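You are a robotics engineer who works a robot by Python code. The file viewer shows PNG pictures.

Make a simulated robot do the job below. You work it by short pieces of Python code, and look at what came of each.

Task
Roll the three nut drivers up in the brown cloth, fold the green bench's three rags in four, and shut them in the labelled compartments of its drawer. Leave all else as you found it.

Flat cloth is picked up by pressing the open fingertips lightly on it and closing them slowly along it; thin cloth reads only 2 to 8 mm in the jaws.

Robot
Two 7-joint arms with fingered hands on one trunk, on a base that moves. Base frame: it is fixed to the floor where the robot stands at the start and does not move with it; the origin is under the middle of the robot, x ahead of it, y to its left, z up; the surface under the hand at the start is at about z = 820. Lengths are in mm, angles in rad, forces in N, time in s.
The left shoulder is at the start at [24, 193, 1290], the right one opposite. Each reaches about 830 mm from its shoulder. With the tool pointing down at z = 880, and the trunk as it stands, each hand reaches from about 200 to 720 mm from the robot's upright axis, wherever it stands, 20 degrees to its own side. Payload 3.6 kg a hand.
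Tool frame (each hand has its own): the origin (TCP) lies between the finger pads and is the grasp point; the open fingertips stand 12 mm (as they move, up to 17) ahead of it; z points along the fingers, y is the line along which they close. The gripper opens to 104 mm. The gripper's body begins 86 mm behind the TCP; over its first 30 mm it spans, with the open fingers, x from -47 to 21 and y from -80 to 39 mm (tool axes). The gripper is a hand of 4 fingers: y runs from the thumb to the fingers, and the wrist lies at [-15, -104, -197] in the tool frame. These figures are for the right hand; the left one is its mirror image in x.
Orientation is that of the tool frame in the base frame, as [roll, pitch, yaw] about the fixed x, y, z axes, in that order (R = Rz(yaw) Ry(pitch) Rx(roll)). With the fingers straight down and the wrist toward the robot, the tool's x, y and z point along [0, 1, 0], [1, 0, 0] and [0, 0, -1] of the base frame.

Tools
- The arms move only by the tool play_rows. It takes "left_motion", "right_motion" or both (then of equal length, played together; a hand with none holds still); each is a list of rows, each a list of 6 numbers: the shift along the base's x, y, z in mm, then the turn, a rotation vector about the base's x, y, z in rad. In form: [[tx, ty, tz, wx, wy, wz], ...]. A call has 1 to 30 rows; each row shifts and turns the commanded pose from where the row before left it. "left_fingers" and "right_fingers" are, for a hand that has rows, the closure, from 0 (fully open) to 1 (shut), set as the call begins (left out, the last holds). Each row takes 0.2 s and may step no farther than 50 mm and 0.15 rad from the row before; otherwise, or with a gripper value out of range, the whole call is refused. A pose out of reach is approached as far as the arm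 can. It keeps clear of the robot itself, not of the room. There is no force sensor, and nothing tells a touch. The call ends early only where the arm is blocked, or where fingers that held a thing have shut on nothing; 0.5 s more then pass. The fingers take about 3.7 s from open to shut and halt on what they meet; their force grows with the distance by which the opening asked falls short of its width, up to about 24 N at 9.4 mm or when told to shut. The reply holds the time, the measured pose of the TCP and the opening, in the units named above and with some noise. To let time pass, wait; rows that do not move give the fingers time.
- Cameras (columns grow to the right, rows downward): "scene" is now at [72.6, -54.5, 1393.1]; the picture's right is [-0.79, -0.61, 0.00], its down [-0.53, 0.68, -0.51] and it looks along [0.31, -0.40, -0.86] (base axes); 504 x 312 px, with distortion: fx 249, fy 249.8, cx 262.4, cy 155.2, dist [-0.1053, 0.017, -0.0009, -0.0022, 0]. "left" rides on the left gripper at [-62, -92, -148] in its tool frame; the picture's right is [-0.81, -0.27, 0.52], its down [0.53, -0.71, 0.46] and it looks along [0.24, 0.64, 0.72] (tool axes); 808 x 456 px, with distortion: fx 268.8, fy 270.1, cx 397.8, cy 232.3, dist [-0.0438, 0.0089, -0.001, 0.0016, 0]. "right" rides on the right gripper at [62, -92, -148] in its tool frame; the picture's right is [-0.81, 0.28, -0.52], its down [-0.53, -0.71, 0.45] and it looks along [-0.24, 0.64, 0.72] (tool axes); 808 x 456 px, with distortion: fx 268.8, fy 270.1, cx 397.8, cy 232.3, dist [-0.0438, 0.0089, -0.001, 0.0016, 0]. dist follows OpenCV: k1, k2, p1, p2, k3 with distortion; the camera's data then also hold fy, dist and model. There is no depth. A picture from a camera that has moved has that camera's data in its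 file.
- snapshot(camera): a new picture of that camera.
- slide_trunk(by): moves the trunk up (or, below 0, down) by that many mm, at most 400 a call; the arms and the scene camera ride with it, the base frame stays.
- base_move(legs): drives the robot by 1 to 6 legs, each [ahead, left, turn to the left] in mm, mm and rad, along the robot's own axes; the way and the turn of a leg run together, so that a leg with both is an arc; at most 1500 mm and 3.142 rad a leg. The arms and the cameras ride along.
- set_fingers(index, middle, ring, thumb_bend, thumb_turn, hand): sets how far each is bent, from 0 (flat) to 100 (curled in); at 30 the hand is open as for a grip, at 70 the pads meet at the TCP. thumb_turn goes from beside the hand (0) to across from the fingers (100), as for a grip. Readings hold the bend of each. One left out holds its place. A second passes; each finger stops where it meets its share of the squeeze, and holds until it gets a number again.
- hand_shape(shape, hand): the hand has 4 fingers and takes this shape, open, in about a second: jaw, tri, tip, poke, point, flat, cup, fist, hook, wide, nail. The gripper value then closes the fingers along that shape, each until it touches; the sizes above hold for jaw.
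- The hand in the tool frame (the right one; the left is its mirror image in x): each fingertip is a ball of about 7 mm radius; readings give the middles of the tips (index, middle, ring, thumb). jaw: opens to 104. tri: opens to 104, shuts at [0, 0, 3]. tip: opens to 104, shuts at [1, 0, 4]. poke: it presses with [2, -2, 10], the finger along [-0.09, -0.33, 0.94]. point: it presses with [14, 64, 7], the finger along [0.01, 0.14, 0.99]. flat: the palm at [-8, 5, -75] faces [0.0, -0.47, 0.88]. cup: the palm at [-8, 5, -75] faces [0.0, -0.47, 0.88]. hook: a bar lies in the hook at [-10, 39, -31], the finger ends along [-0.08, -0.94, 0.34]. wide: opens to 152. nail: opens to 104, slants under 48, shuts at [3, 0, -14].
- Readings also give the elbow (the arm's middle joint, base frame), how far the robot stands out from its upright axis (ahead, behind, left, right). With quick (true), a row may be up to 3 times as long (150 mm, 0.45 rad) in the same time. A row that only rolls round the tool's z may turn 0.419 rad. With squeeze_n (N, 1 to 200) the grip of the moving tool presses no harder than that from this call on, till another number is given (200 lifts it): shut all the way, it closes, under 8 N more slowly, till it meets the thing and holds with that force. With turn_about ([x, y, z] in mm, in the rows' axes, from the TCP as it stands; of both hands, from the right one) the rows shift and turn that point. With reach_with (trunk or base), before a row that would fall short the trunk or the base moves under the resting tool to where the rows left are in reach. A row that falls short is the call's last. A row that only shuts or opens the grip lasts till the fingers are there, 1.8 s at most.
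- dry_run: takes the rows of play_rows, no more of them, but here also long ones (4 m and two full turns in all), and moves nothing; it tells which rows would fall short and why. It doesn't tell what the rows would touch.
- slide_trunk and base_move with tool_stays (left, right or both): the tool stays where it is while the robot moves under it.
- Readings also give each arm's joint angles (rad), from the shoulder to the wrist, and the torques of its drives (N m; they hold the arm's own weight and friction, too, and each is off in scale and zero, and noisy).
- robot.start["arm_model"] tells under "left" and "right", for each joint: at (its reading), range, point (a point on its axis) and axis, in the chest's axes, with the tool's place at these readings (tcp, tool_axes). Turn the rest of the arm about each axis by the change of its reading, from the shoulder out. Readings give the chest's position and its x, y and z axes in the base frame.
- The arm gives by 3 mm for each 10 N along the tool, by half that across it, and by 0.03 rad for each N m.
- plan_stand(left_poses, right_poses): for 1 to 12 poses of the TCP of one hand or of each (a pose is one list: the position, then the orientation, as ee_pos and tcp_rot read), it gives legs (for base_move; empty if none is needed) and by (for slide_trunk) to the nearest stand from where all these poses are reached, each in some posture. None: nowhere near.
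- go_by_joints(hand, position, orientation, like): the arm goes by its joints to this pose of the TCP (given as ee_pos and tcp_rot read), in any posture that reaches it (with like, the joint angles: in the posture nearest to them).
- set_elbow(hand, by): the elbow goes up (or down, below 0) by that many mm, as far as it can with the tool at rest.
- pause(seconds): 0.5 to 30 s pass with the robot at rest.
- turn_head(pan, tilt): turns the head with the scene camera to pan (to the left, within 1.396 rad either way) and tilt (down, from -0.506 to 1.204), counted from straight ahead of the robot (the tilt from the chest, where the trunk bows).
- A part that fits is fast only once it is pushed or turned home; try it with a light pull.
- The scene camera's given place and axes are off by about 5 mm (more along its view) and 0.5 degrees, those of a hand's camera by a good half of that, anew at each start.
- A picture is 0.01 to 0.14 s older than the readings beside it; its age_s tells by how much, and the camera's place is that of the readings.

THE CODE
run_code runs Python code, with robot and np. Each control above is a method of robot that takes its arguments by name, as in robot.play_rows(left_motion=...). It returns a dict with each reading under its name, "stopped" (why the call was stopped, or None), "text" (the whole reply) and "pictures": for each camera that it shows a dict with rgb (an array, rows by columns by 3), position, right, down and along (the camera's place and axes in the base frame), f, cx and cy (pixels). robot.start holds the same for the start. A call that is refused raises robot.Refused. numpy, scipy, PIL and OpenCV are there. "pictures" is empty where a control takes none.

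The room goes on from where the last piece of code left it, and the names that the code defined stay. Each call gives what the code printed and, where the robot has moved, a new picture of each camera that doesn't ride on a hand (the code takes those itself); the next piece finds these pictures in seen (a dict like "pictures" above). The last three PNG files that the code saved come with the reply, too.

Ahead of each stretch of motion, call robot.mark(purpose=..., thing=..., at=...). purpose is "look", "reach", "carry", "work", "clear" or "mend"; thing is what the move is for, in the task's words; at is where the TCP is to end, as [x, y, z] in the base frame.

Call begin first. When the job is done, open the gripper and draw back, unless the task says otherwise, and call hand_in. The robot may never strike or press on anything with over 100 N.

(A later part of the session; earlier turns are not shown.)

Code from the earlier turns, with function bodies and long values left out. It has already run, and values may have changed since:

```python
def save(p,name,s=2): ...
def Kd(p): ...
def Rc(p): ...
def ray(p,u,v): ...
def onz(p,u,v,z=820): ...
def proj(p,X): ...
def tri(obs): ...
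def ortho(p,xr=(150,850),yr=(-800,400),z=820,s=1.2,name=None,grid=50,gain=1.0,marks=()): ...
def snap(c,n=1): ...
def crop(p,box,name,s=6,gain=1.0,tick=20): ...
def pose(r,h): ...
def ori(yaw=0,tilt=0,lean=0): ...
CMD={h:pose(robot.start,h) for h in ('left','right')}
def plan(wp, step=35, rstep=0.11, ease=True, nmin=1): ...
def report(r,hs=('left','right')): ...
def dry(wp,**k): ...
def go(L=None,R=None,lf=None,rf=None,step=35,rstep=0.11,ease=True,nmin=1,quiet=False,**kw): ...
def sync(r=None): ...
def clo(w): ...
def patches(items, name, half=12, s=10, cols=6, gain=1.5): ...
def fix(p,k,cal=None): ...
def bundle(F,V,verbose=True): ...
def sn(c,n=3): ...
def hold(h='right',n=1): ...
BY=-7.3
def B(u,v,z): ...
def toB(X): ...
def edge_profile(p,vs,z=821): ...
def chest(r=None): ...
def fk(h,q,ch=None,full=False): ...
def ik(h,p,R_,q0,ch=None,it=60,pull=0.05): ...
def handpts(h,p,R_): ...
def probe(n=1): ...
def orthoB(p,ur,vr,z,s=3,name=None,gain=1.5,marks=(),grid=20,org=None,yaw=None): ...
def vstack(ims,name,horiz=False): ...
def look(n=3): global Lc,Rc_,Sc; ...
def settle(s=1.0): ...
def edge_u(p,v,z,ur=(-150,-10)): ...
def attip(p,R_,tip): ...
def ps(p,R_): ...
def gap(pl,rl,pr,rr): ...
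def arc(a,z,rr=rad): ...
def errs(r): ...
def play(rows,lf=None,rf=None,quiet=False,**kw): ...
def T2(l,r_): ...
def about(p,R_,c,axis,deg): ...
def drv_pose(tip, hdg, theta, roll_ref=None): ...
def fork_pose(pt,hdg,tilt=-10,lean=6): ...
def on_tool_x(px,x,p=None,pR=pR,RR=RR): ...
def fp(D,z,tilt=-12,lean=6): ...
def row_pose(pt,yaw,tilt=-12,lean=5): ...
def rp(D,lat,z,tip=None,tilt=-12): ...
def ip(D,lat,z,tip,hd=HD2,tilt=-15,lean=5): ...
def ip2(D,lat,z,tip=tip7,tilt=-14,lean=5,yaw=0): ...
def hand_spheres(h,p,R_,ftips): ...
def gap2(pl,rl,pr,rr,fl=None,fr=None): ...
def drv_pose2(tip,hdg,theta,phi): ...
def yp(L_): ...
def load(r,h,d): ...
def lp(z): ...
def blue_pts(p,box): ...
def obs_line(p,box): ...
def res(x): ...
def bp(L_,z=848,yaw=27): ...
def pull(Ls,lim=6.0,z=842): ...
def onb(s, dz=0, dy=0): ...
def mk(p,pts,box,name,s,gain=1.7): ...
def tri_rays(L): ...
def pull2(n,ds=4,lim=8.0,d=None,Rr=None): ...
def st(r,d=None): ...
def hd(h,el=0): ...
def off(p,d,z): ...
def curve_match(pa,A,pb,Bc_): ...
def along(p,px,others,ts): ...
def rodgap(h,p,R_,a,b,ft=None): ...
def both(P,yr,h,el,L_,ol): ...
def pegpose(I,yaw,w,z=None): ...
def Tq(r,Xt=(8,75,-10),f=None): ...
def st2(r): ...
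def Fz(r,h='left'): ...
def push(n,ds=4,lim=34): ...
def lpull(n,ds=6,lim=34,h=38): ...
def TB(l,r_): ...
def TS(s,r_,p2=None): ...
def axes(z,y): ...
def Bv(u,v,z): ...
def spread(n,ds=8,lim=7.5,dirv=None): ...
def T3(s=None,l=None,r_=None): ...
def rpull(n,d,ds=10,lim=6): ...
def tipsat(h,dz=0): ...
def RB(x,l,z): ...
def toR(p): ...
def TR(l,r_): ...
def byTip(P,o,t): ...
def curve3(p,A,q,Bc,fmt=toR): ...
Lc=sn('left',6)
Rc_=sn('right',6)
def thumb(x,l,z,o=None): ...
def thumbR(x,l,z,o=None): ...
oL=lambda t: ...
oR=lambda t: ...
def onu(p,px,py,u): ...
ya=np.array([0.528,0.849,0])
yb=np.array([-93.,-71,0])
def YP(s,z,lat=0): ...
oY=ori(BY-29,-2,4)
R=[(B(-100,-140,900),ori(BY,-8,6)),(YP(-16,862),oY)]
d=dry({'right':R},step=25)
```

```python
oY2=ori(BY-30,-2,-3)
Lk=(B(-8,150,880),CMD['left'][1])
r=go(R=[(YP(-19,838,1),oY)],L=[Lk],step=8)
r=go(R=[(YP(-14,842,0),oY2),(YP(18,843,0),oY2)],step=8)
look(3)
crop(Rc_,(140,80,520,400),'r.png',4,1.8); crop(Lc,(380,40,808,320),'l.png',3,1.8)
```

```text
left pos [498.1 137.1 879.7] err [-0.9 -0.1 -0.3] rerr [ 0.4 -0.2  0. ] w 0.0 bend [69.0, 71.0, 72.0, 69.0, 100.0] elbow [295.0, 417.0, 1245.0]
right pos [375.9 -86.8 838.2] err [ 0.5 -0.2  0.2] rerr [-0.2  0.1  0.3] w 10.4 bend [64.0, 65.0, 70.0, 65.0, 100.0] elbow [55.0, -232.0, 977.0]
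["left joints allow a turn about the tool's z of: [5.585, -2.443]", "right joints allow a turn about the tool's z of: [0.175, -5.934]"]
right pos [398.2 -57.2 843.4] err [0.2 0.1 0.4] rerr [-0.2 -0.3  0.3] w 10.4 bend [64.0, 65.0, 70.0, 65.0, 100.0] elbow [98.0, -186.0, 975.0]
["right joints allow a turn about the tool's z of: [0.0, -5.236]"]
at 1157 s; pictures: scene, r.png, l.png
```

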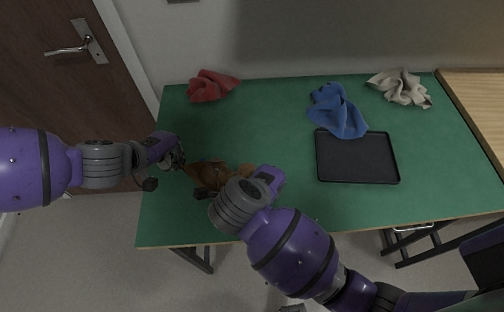

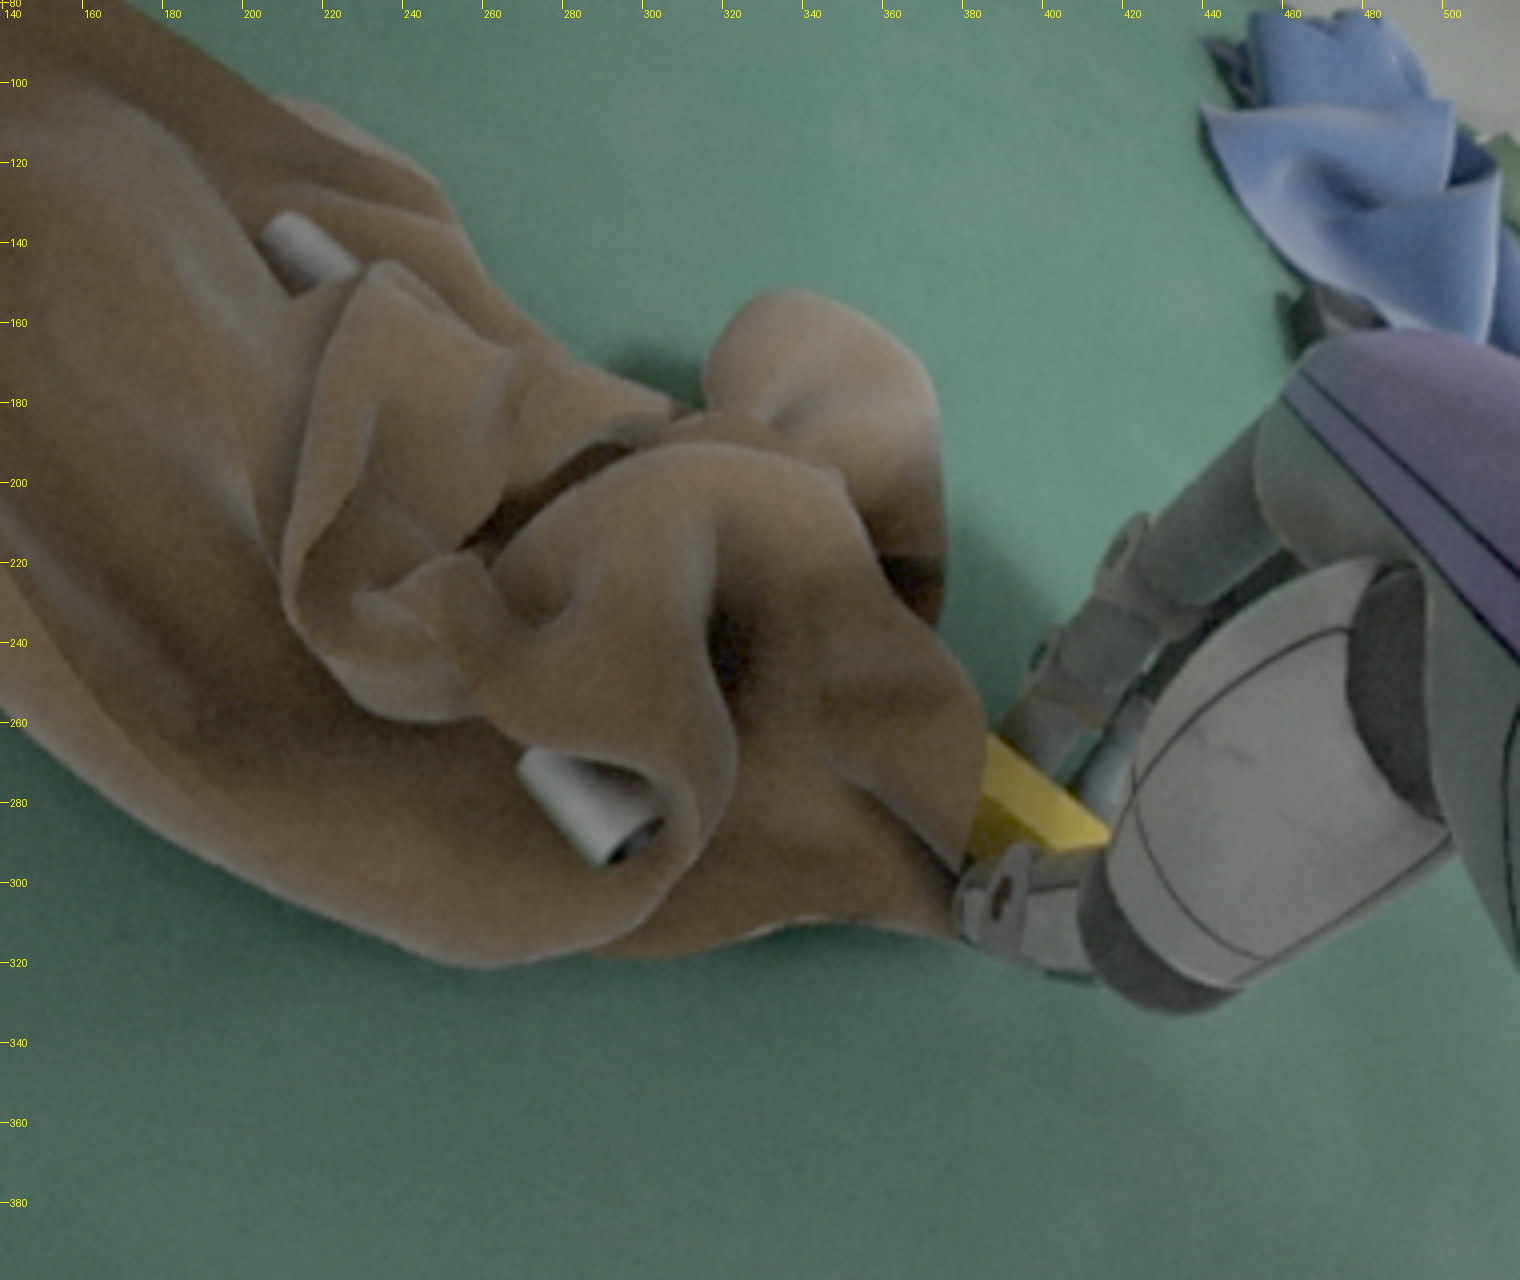

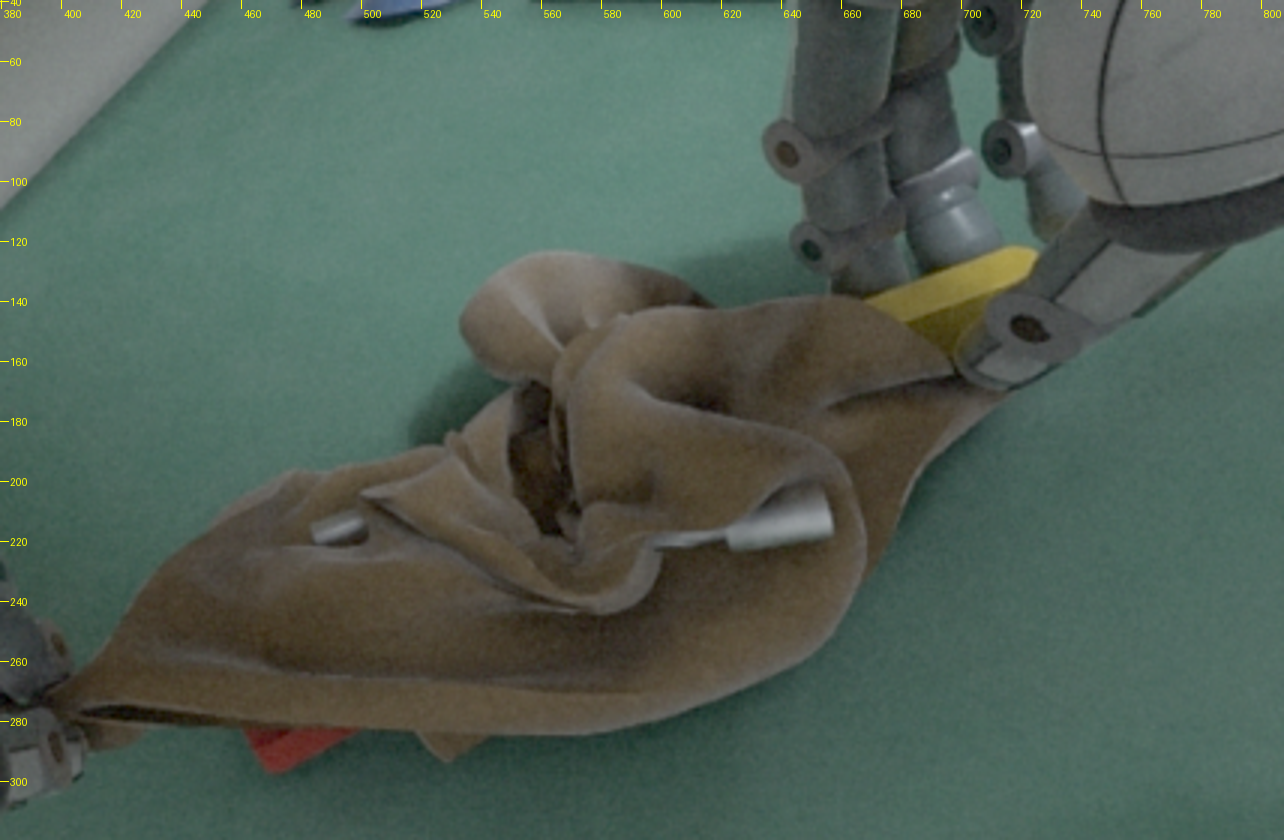

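```python
r=go(R=[(YP(-20,838,0),oY)],L=[(B(-4,152,868),CMD['left'][1])],step=12)
for s in (-28,-36,-44,-52):
    r=go(R=[(YP(s,837,0),oY)],L=[CMD['left']],step=8,quiet=True)
    eL=toB(pose(r,'left')[0])-toB(CMD['left'][0]); eR=toB(pose(r,'right')[0])-toB(CMD['right'][0])
    print(s,eL.round(1),eR.round(1),r['right_gripper_width'],r['right_bend'],r['stopped'])
    if r['stopped'] or np.linalg.norm((eL-eR)[:2])>5: break
look(3)
crop(Rc_,(100,60,480,380),'r.png',4,1.8); crop(Lc,(380,20,808,320),'l.png',3,1.8)
```

```text
left pos [503.2 138.6 867.9] err [-0.  -0.1 -0.1] rerr [ 0.4 -0.2  0. ] w 0.0 bend [69.0, 71.0, 72.0, 69.0, 100.0] elbow [297.0, 413.0, 1237.0]
right pos [374.2 -86.5 838.9] err [0.2 0.2 0.9] rerr [-0.1 -0.2  0.1] w 10.4 bend [64.0, 65.0, 70.0, 65.0, 100.0] elbow [56.0, -235.0, 978.0]
["left joints allow a turn about the tool's z of: [5.585, -2.618]", "right joints allow a turn about the tool's z of: [0.175, -5.934]"]
-28 [-0.1 -0.2 -0.1] [0.2 0.3 0.4] 10.4 [64.0, 65.0, 70.0, 65.0, 100.0] None
-36 [-0.2 -0.5 -0.3] [0.5 0.8 0.6] 10.4 [64.0, 65.0, 70.0, 65.0, 100.0] None
-44 [-0.1 -0.3 -0.2] [0.9 0.1 0.4] 10.4 [64.0, 65.0, 70.0, 65.0, 100.0] None
-52 [-0.3 -0.6 -0.2] [1.  0.5 0.3] 10.4 [64.0, 65.0, 70.0, 65.0, 100.0] None
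at 1163 s; pictures: scene, r.png, l.png
```

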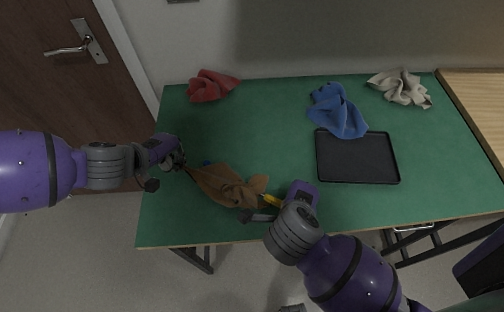

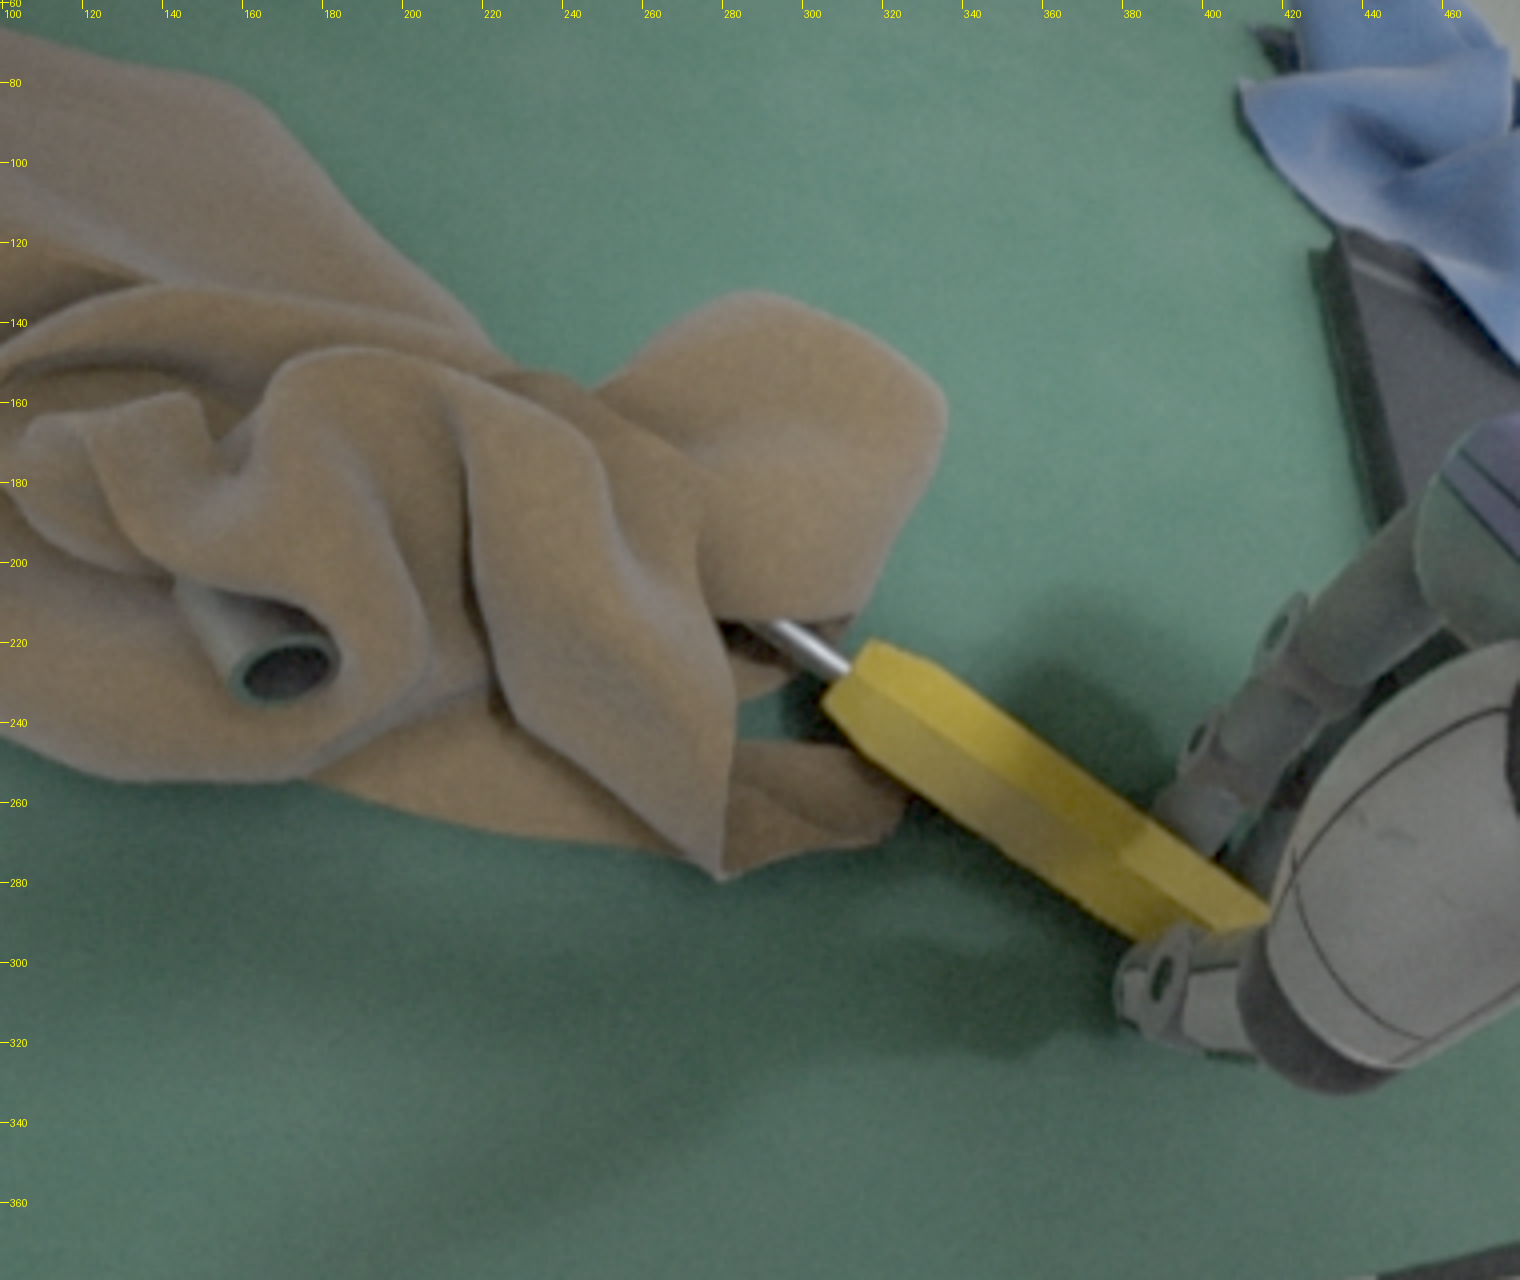

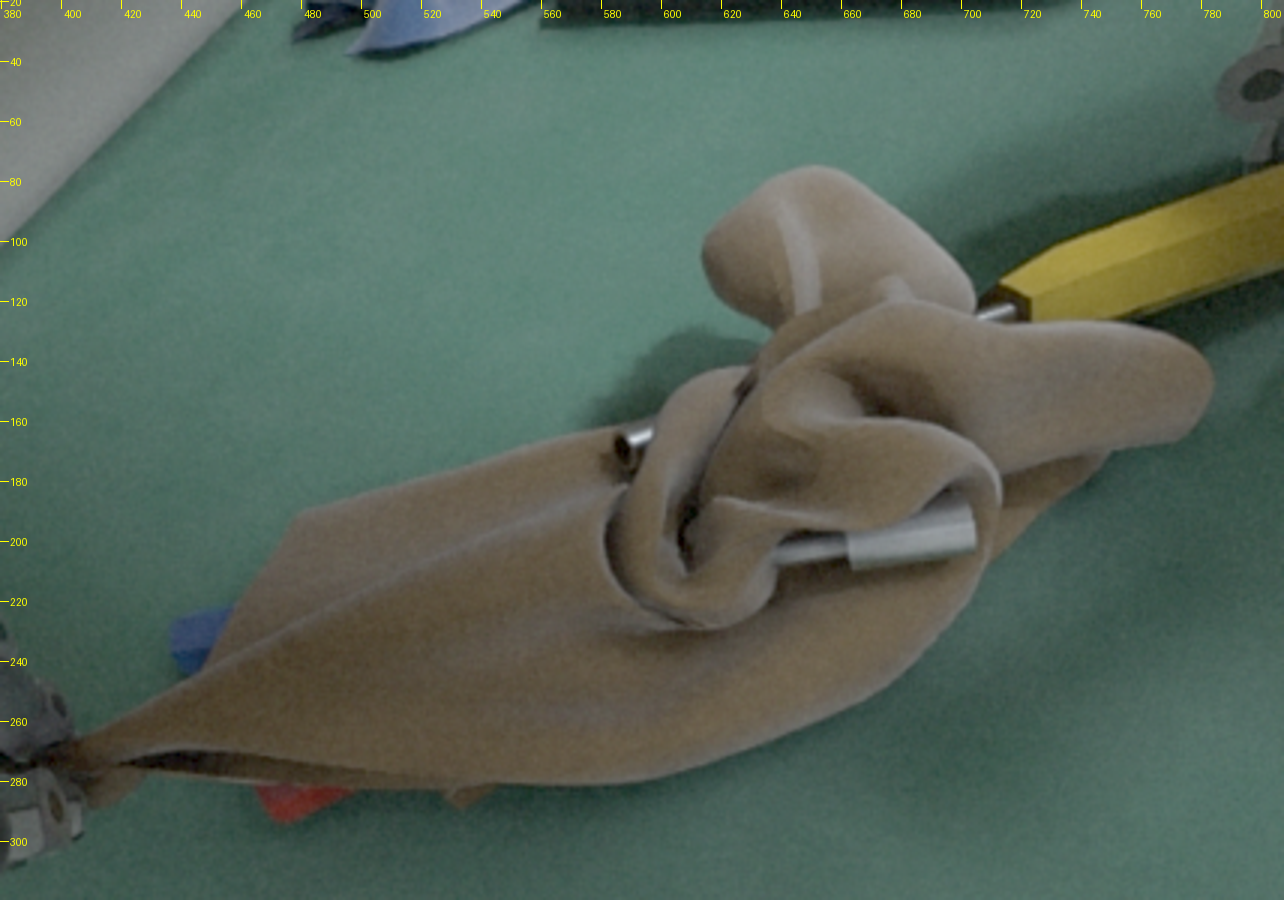

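```python
def ypull(ss,lim=6,z=837):
    global r
    for s in ss:
        r=go(R=[(YP(s,z,0),oY)],L=[CMD['left']],step=8,quiet=True,squeeze_n=20)
        eL=toB(pose(r,'left')[0])-toB(CMD['left'][0]); eR=toB(pose(r,'right')[0])-toB(CMD['right'][0])
        print(s,eL.round(1),eR.round(1),r['right_gripper_width'],r['right_bend'],r['left_bend'],r['stopped'])
        if r['stopped'] or np.linalg.norm((eL-eR)[:2])>lim: break
ypull((-58,-64,-70,-76))
look(3)
crop(Rc_,(60,40,440,360),'r.png',4,1.8); crop(Lc,(380,20,808,320),'l.png',3,1.8)
```

```text
-58 [-0.4 -0.9 -0.2] [ 0.7 -0.1  0.4] 9.2 [64.0, 65.0, 71.0, 65.0, 100.0] [68.0, 71.0, 72.0, 69.0, 100.0] None
-64 [-0.6 -1.  -0.1] [0.6 1.  0.6] 8.4 [64.0, 65.0, 71.0, 65.0, 100.0] [68.0, 71.0, 72.0, 69.0, 100.0] None
-70 [-0.9 -1.5 -0.1] [0.6 1.6 0.8] 8.4 [64.0, 65.0, 71.0, 65.0, 100.0] [68.0, 71.0, 72.0, 69.0, 100.0] None
-76 [-1.2 -2.2 -0.3] [1.6 2.2 0.7] 8.4 [64.0, 65.0, 71.0, 65.0, 100.0] [68.0, 71.0, 72.0, 69.0, 100.0] None
at 1167 s; pictures: scene, r.png, l.png
```

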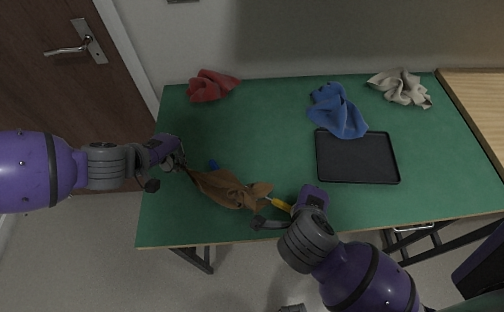

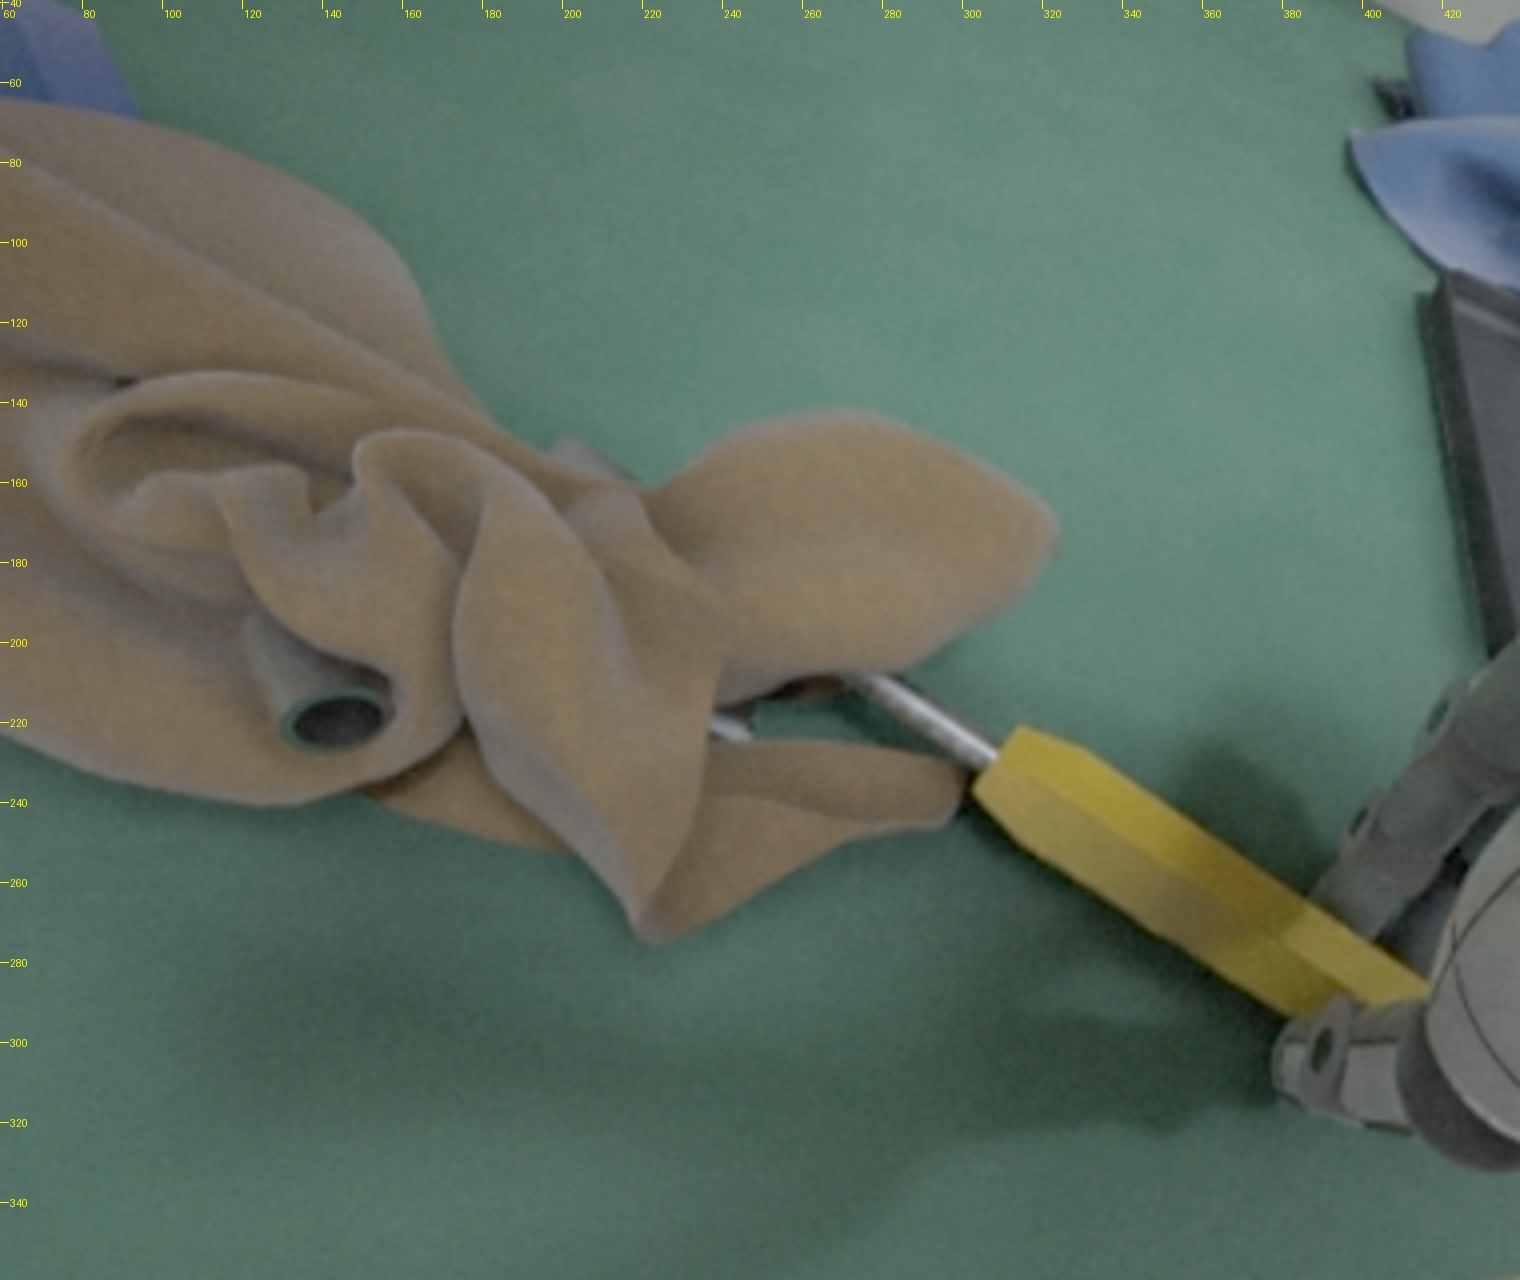

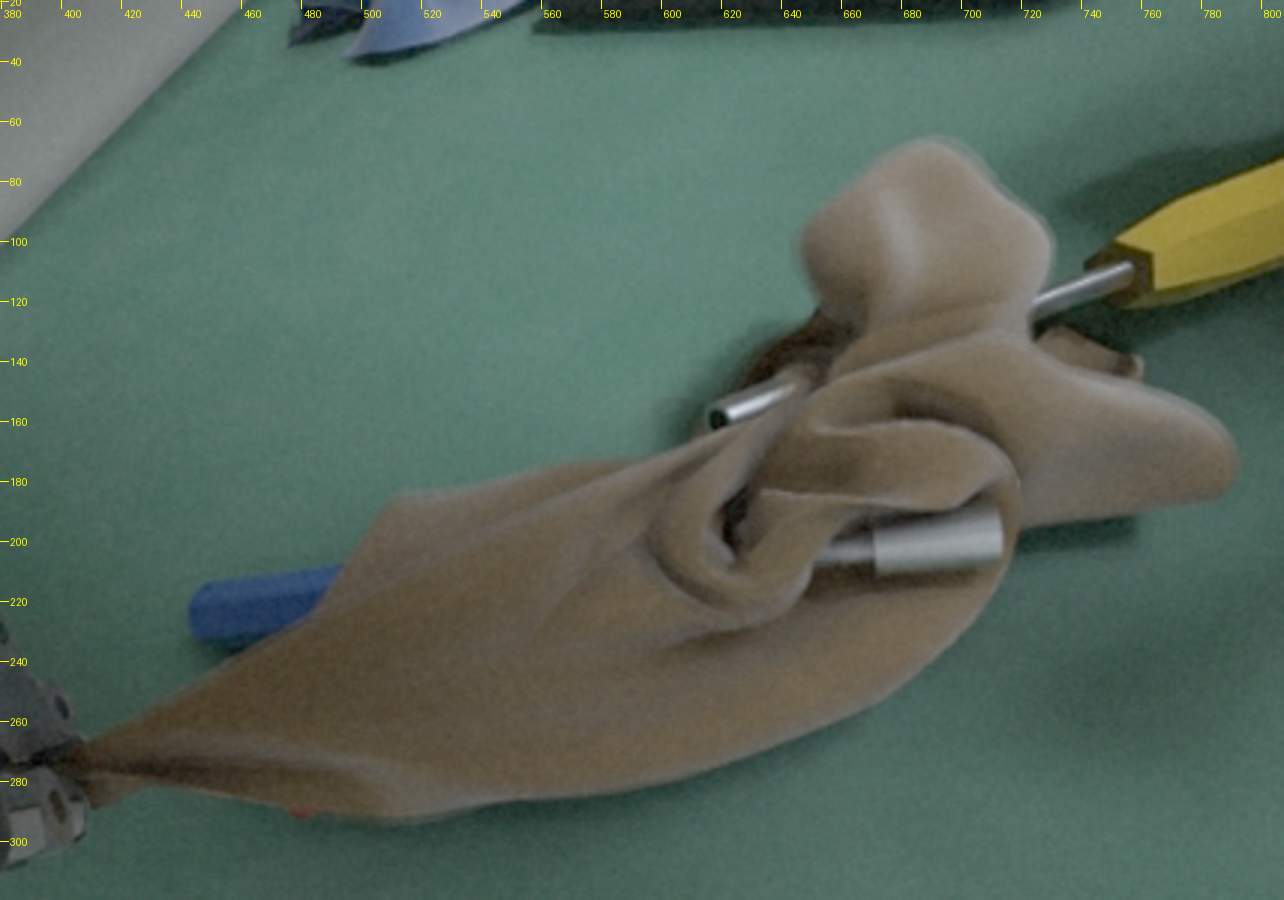

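```python
PL0=CMD['left'][0].copy(); yaB=Bv(*ya)
for i,(dl,yw,ln) in enumerate([(5,5,4),(10,-2,-4),(15,6,4),(20,-2,-4)]):
    r=go(R=[(YP(-76,838,0),ori(BY-29+yw,-2,4+ln))],L=[(PL0+yaB*dl,CMD['left'][1])],step=8,quiet=True,squeeze_n=24)
    eL=toB(pose(r,'left')[0])-toB(CMD['left'][0]); eR=toB(pose(r,'right')[0])-toB(CMD['right'][0])
    print(dl,eL.round(1),eR.round(1),r['right_gripper_width'],r['right_bend'],r['left_bend'],r['stopped'])
    e=np.linalg.norm((eL-eR)[:2])
    if r['stopped'] or e>12 or e<3: break
look(3)
crop(Rc_,(60,40,440,360),'r.png',4,1.8); crop(Lc,(380,20,808,320),'l.png',3,1.8)
```

```text
5 [-2.2 -2.7  0.1] [0.8 1.3 1.1] 8.4 [63.0, 66.0, 71.0, 65.0, 100.0] [68.0, 71.0, 72.0, 70.0, 100.0] None
10 [-2.2 -3.7 -1.1] [1.7 2.3 1.5] 7.8 [64.0, 65.0, 71.0, 65.0, 100.0] [68.0, 71.0, 72.0, 70.0, 100.0] None
15 [-2.2 -4.4 -0.1] [1.8 2.7 1.6] 7.8 [64.0, 66.0, 71.0, 65.0, 100.0] [68.0, 71.0, 72.0, 70.0, 100.0] None
20 [-2.5 -5.3 -0.7] [2.  4.  1.6] 7.8 [64.0, 65.0, 71.0, 65.0, 100.0] [68.0, 71.0, 72.0, 70.0, 100.0] None
at 1177 s; pictures: scene, r.png, l.png
```

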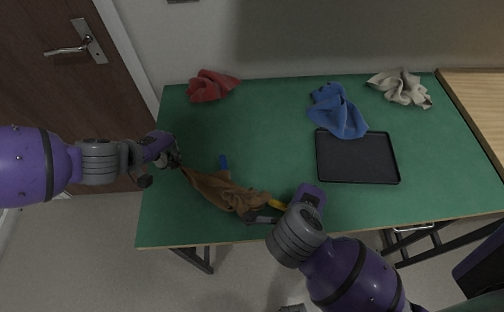

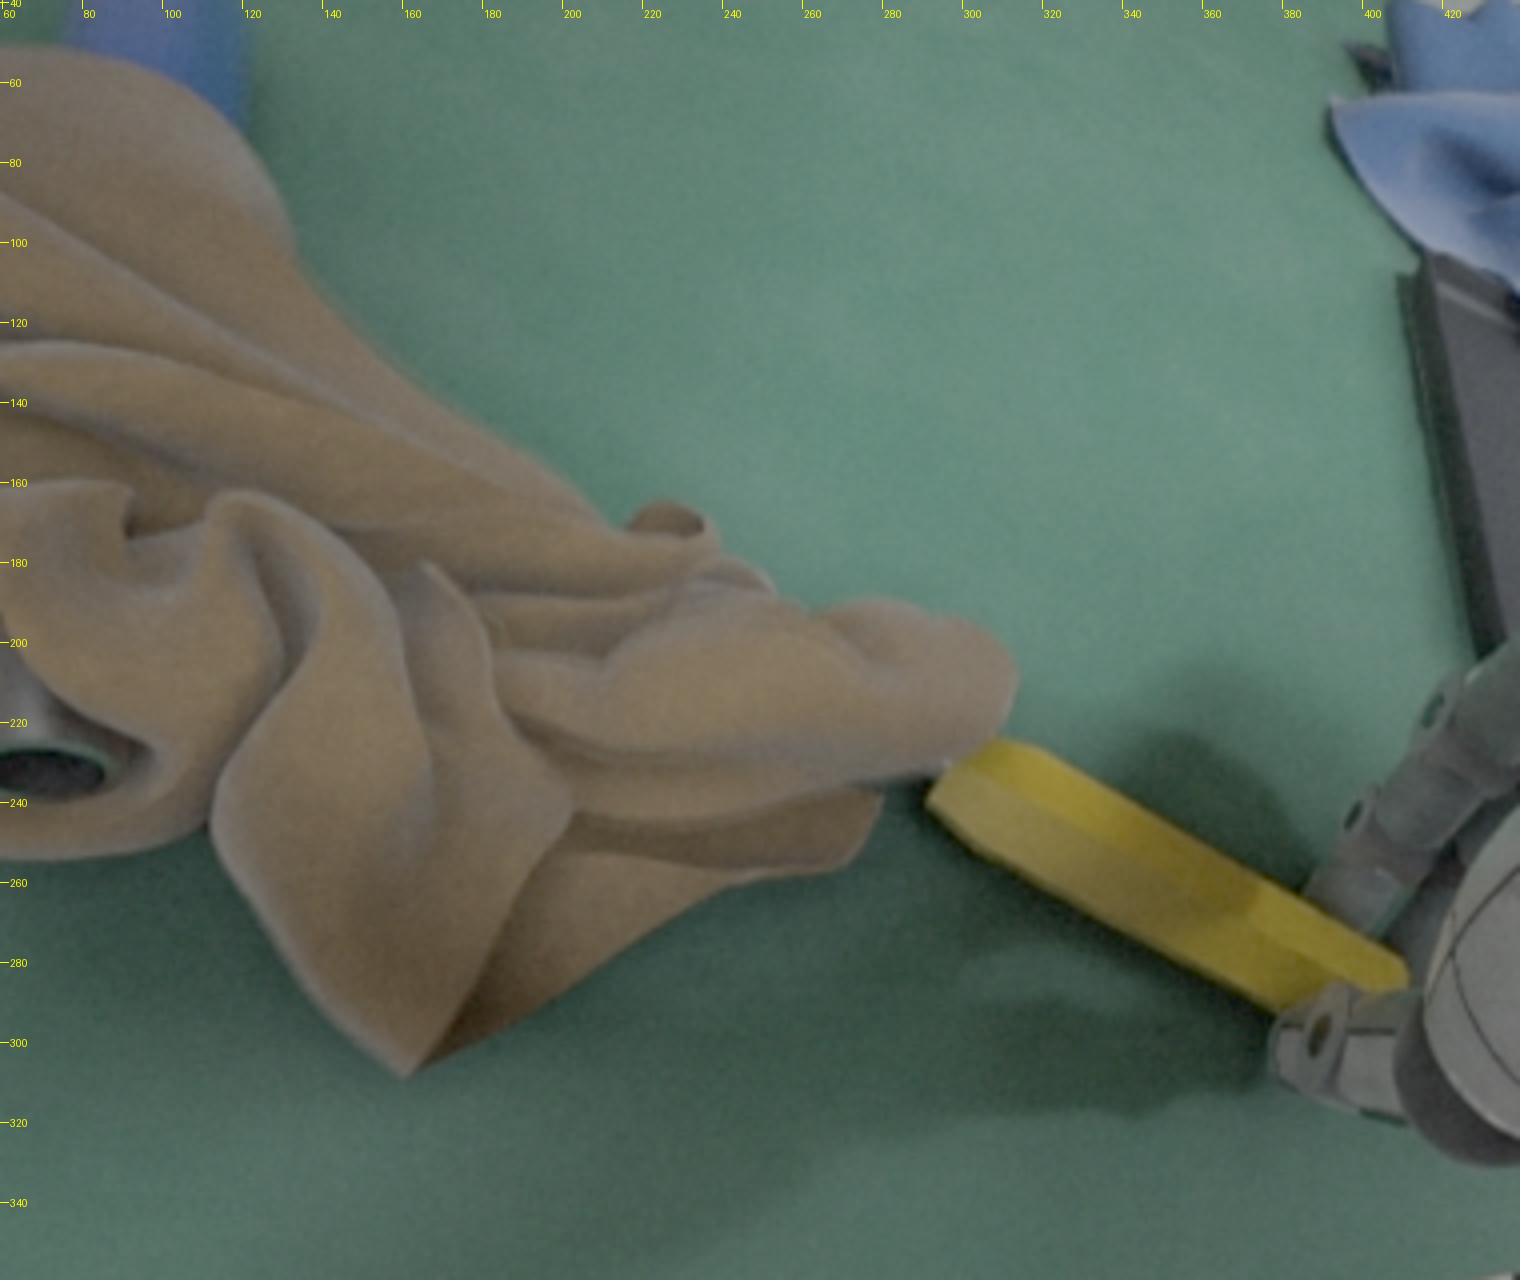

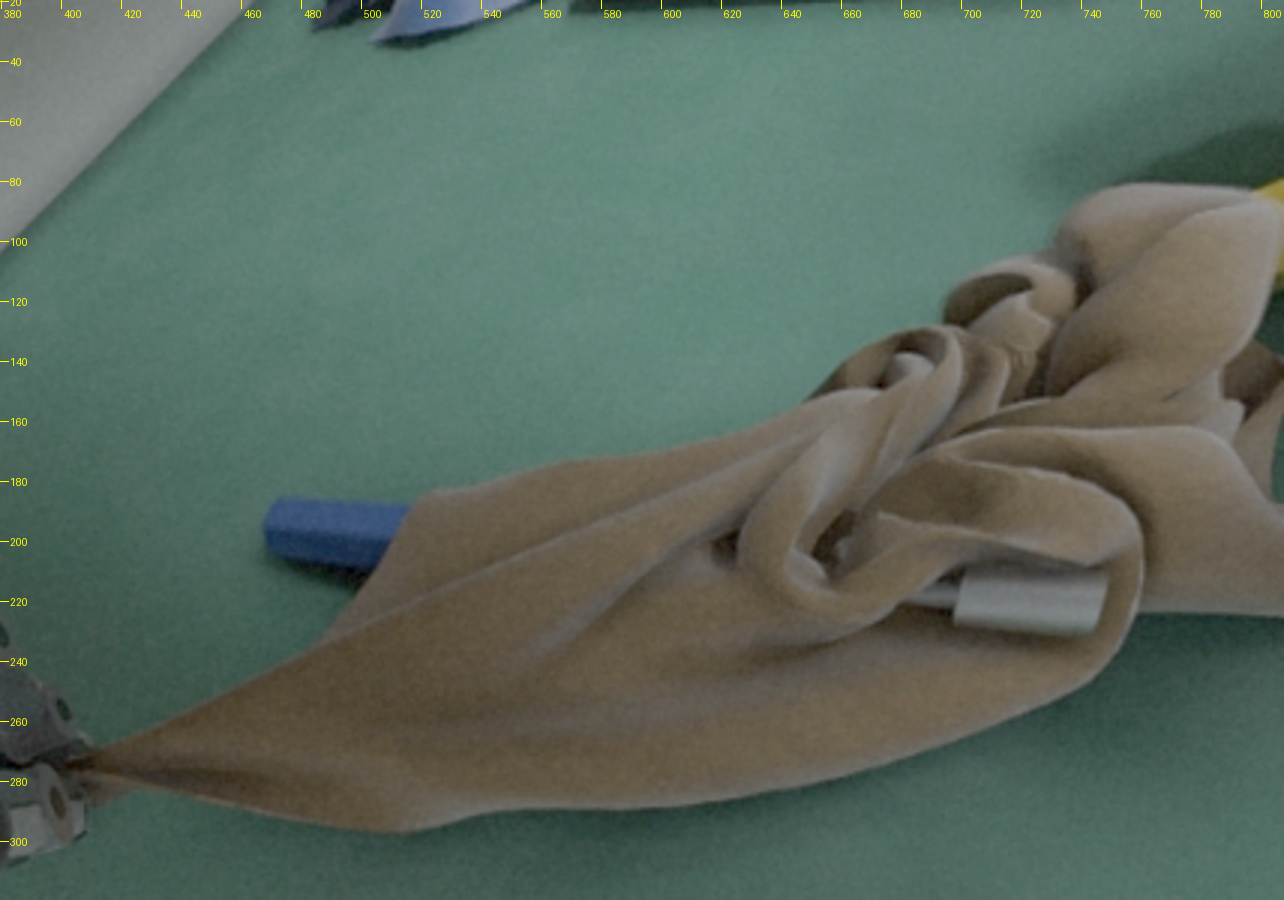

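```python
for i,(dl,yw,ln,z) in enumerate([(25,6,6,838),(30,0,-6,842),(35,6,6,838),(40,0,-6,842)]):
    r=go(R=[(YP(-76,z,0),ori(BY-29+yw,-2,4+ln))],L=[(PL0+yaB*dl,CMD['left'][1])],step=8,quiet=True,squeeze_n=24)
    eL=toB(pose(r,'left')[0])-toB(CMD['left'][0]); eR=toB(pose(r,'right')[0])-toB(CMD['right'][0])
    print(dl,eL.round(1),eR.round(1),r['right_gripper_width'],r['right_bend'],r['left_bend'],r['stopped'])
    e=np.linalg.norm((eL-eR)[:2])
    if r['stopped'] or e>16 or e<4: break
look(3)
crop(Rc_,(0,20,440,360),'r.png',3,1.8); crop(Lc,(380,20,808,320),'l.png',3,1.8); crop(Sc,(160,130,320,240),'s.png',8,1.5)
```

```text
left pos [519.1 157.6 867.8] err [ 0.1 -0.5 -0.2] rerr [ 0.4 -0.2  0. ] w 0.0 bend [68.0, 71.0, 72.0, 70.0, 100.0] elbow [298.0, 414.0, 1246.0]
right pos [ 339.  -130.3  838.1] err [ 0.4 -0.2  0.1] rerr [-0.  0. -0.] w 0.0 bend [71.0, 71.0, 71.0, 70.0, 100.0] elbow [6.0, -313.0, 1008.0]
STOPPED stopped in row 3 (right hand): the held thing left the tool; the commanded pose is now the measured one
["left joints allow a turn about the tool's z of: [5.585, -2.793]", "right joints allow a turn about the tool's z of: [0.175, -1.745]", 'stopped in row 3 (right hand): the held thing left the tool; the commanded pose is now the measured one']
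25 [0. 0. 0.] [0. 0. 0.] 0.0 [71.0, 71.0, 71.0, 70.0, 100.0] [68.0, 71.0, 72.0, 70.0, 100.0] stopped in row 3 (right hand): the held thing left the tool; the commanded pose is now the measured one
at 1184 s; pictures: scene, r.png, l.png, s.png
```

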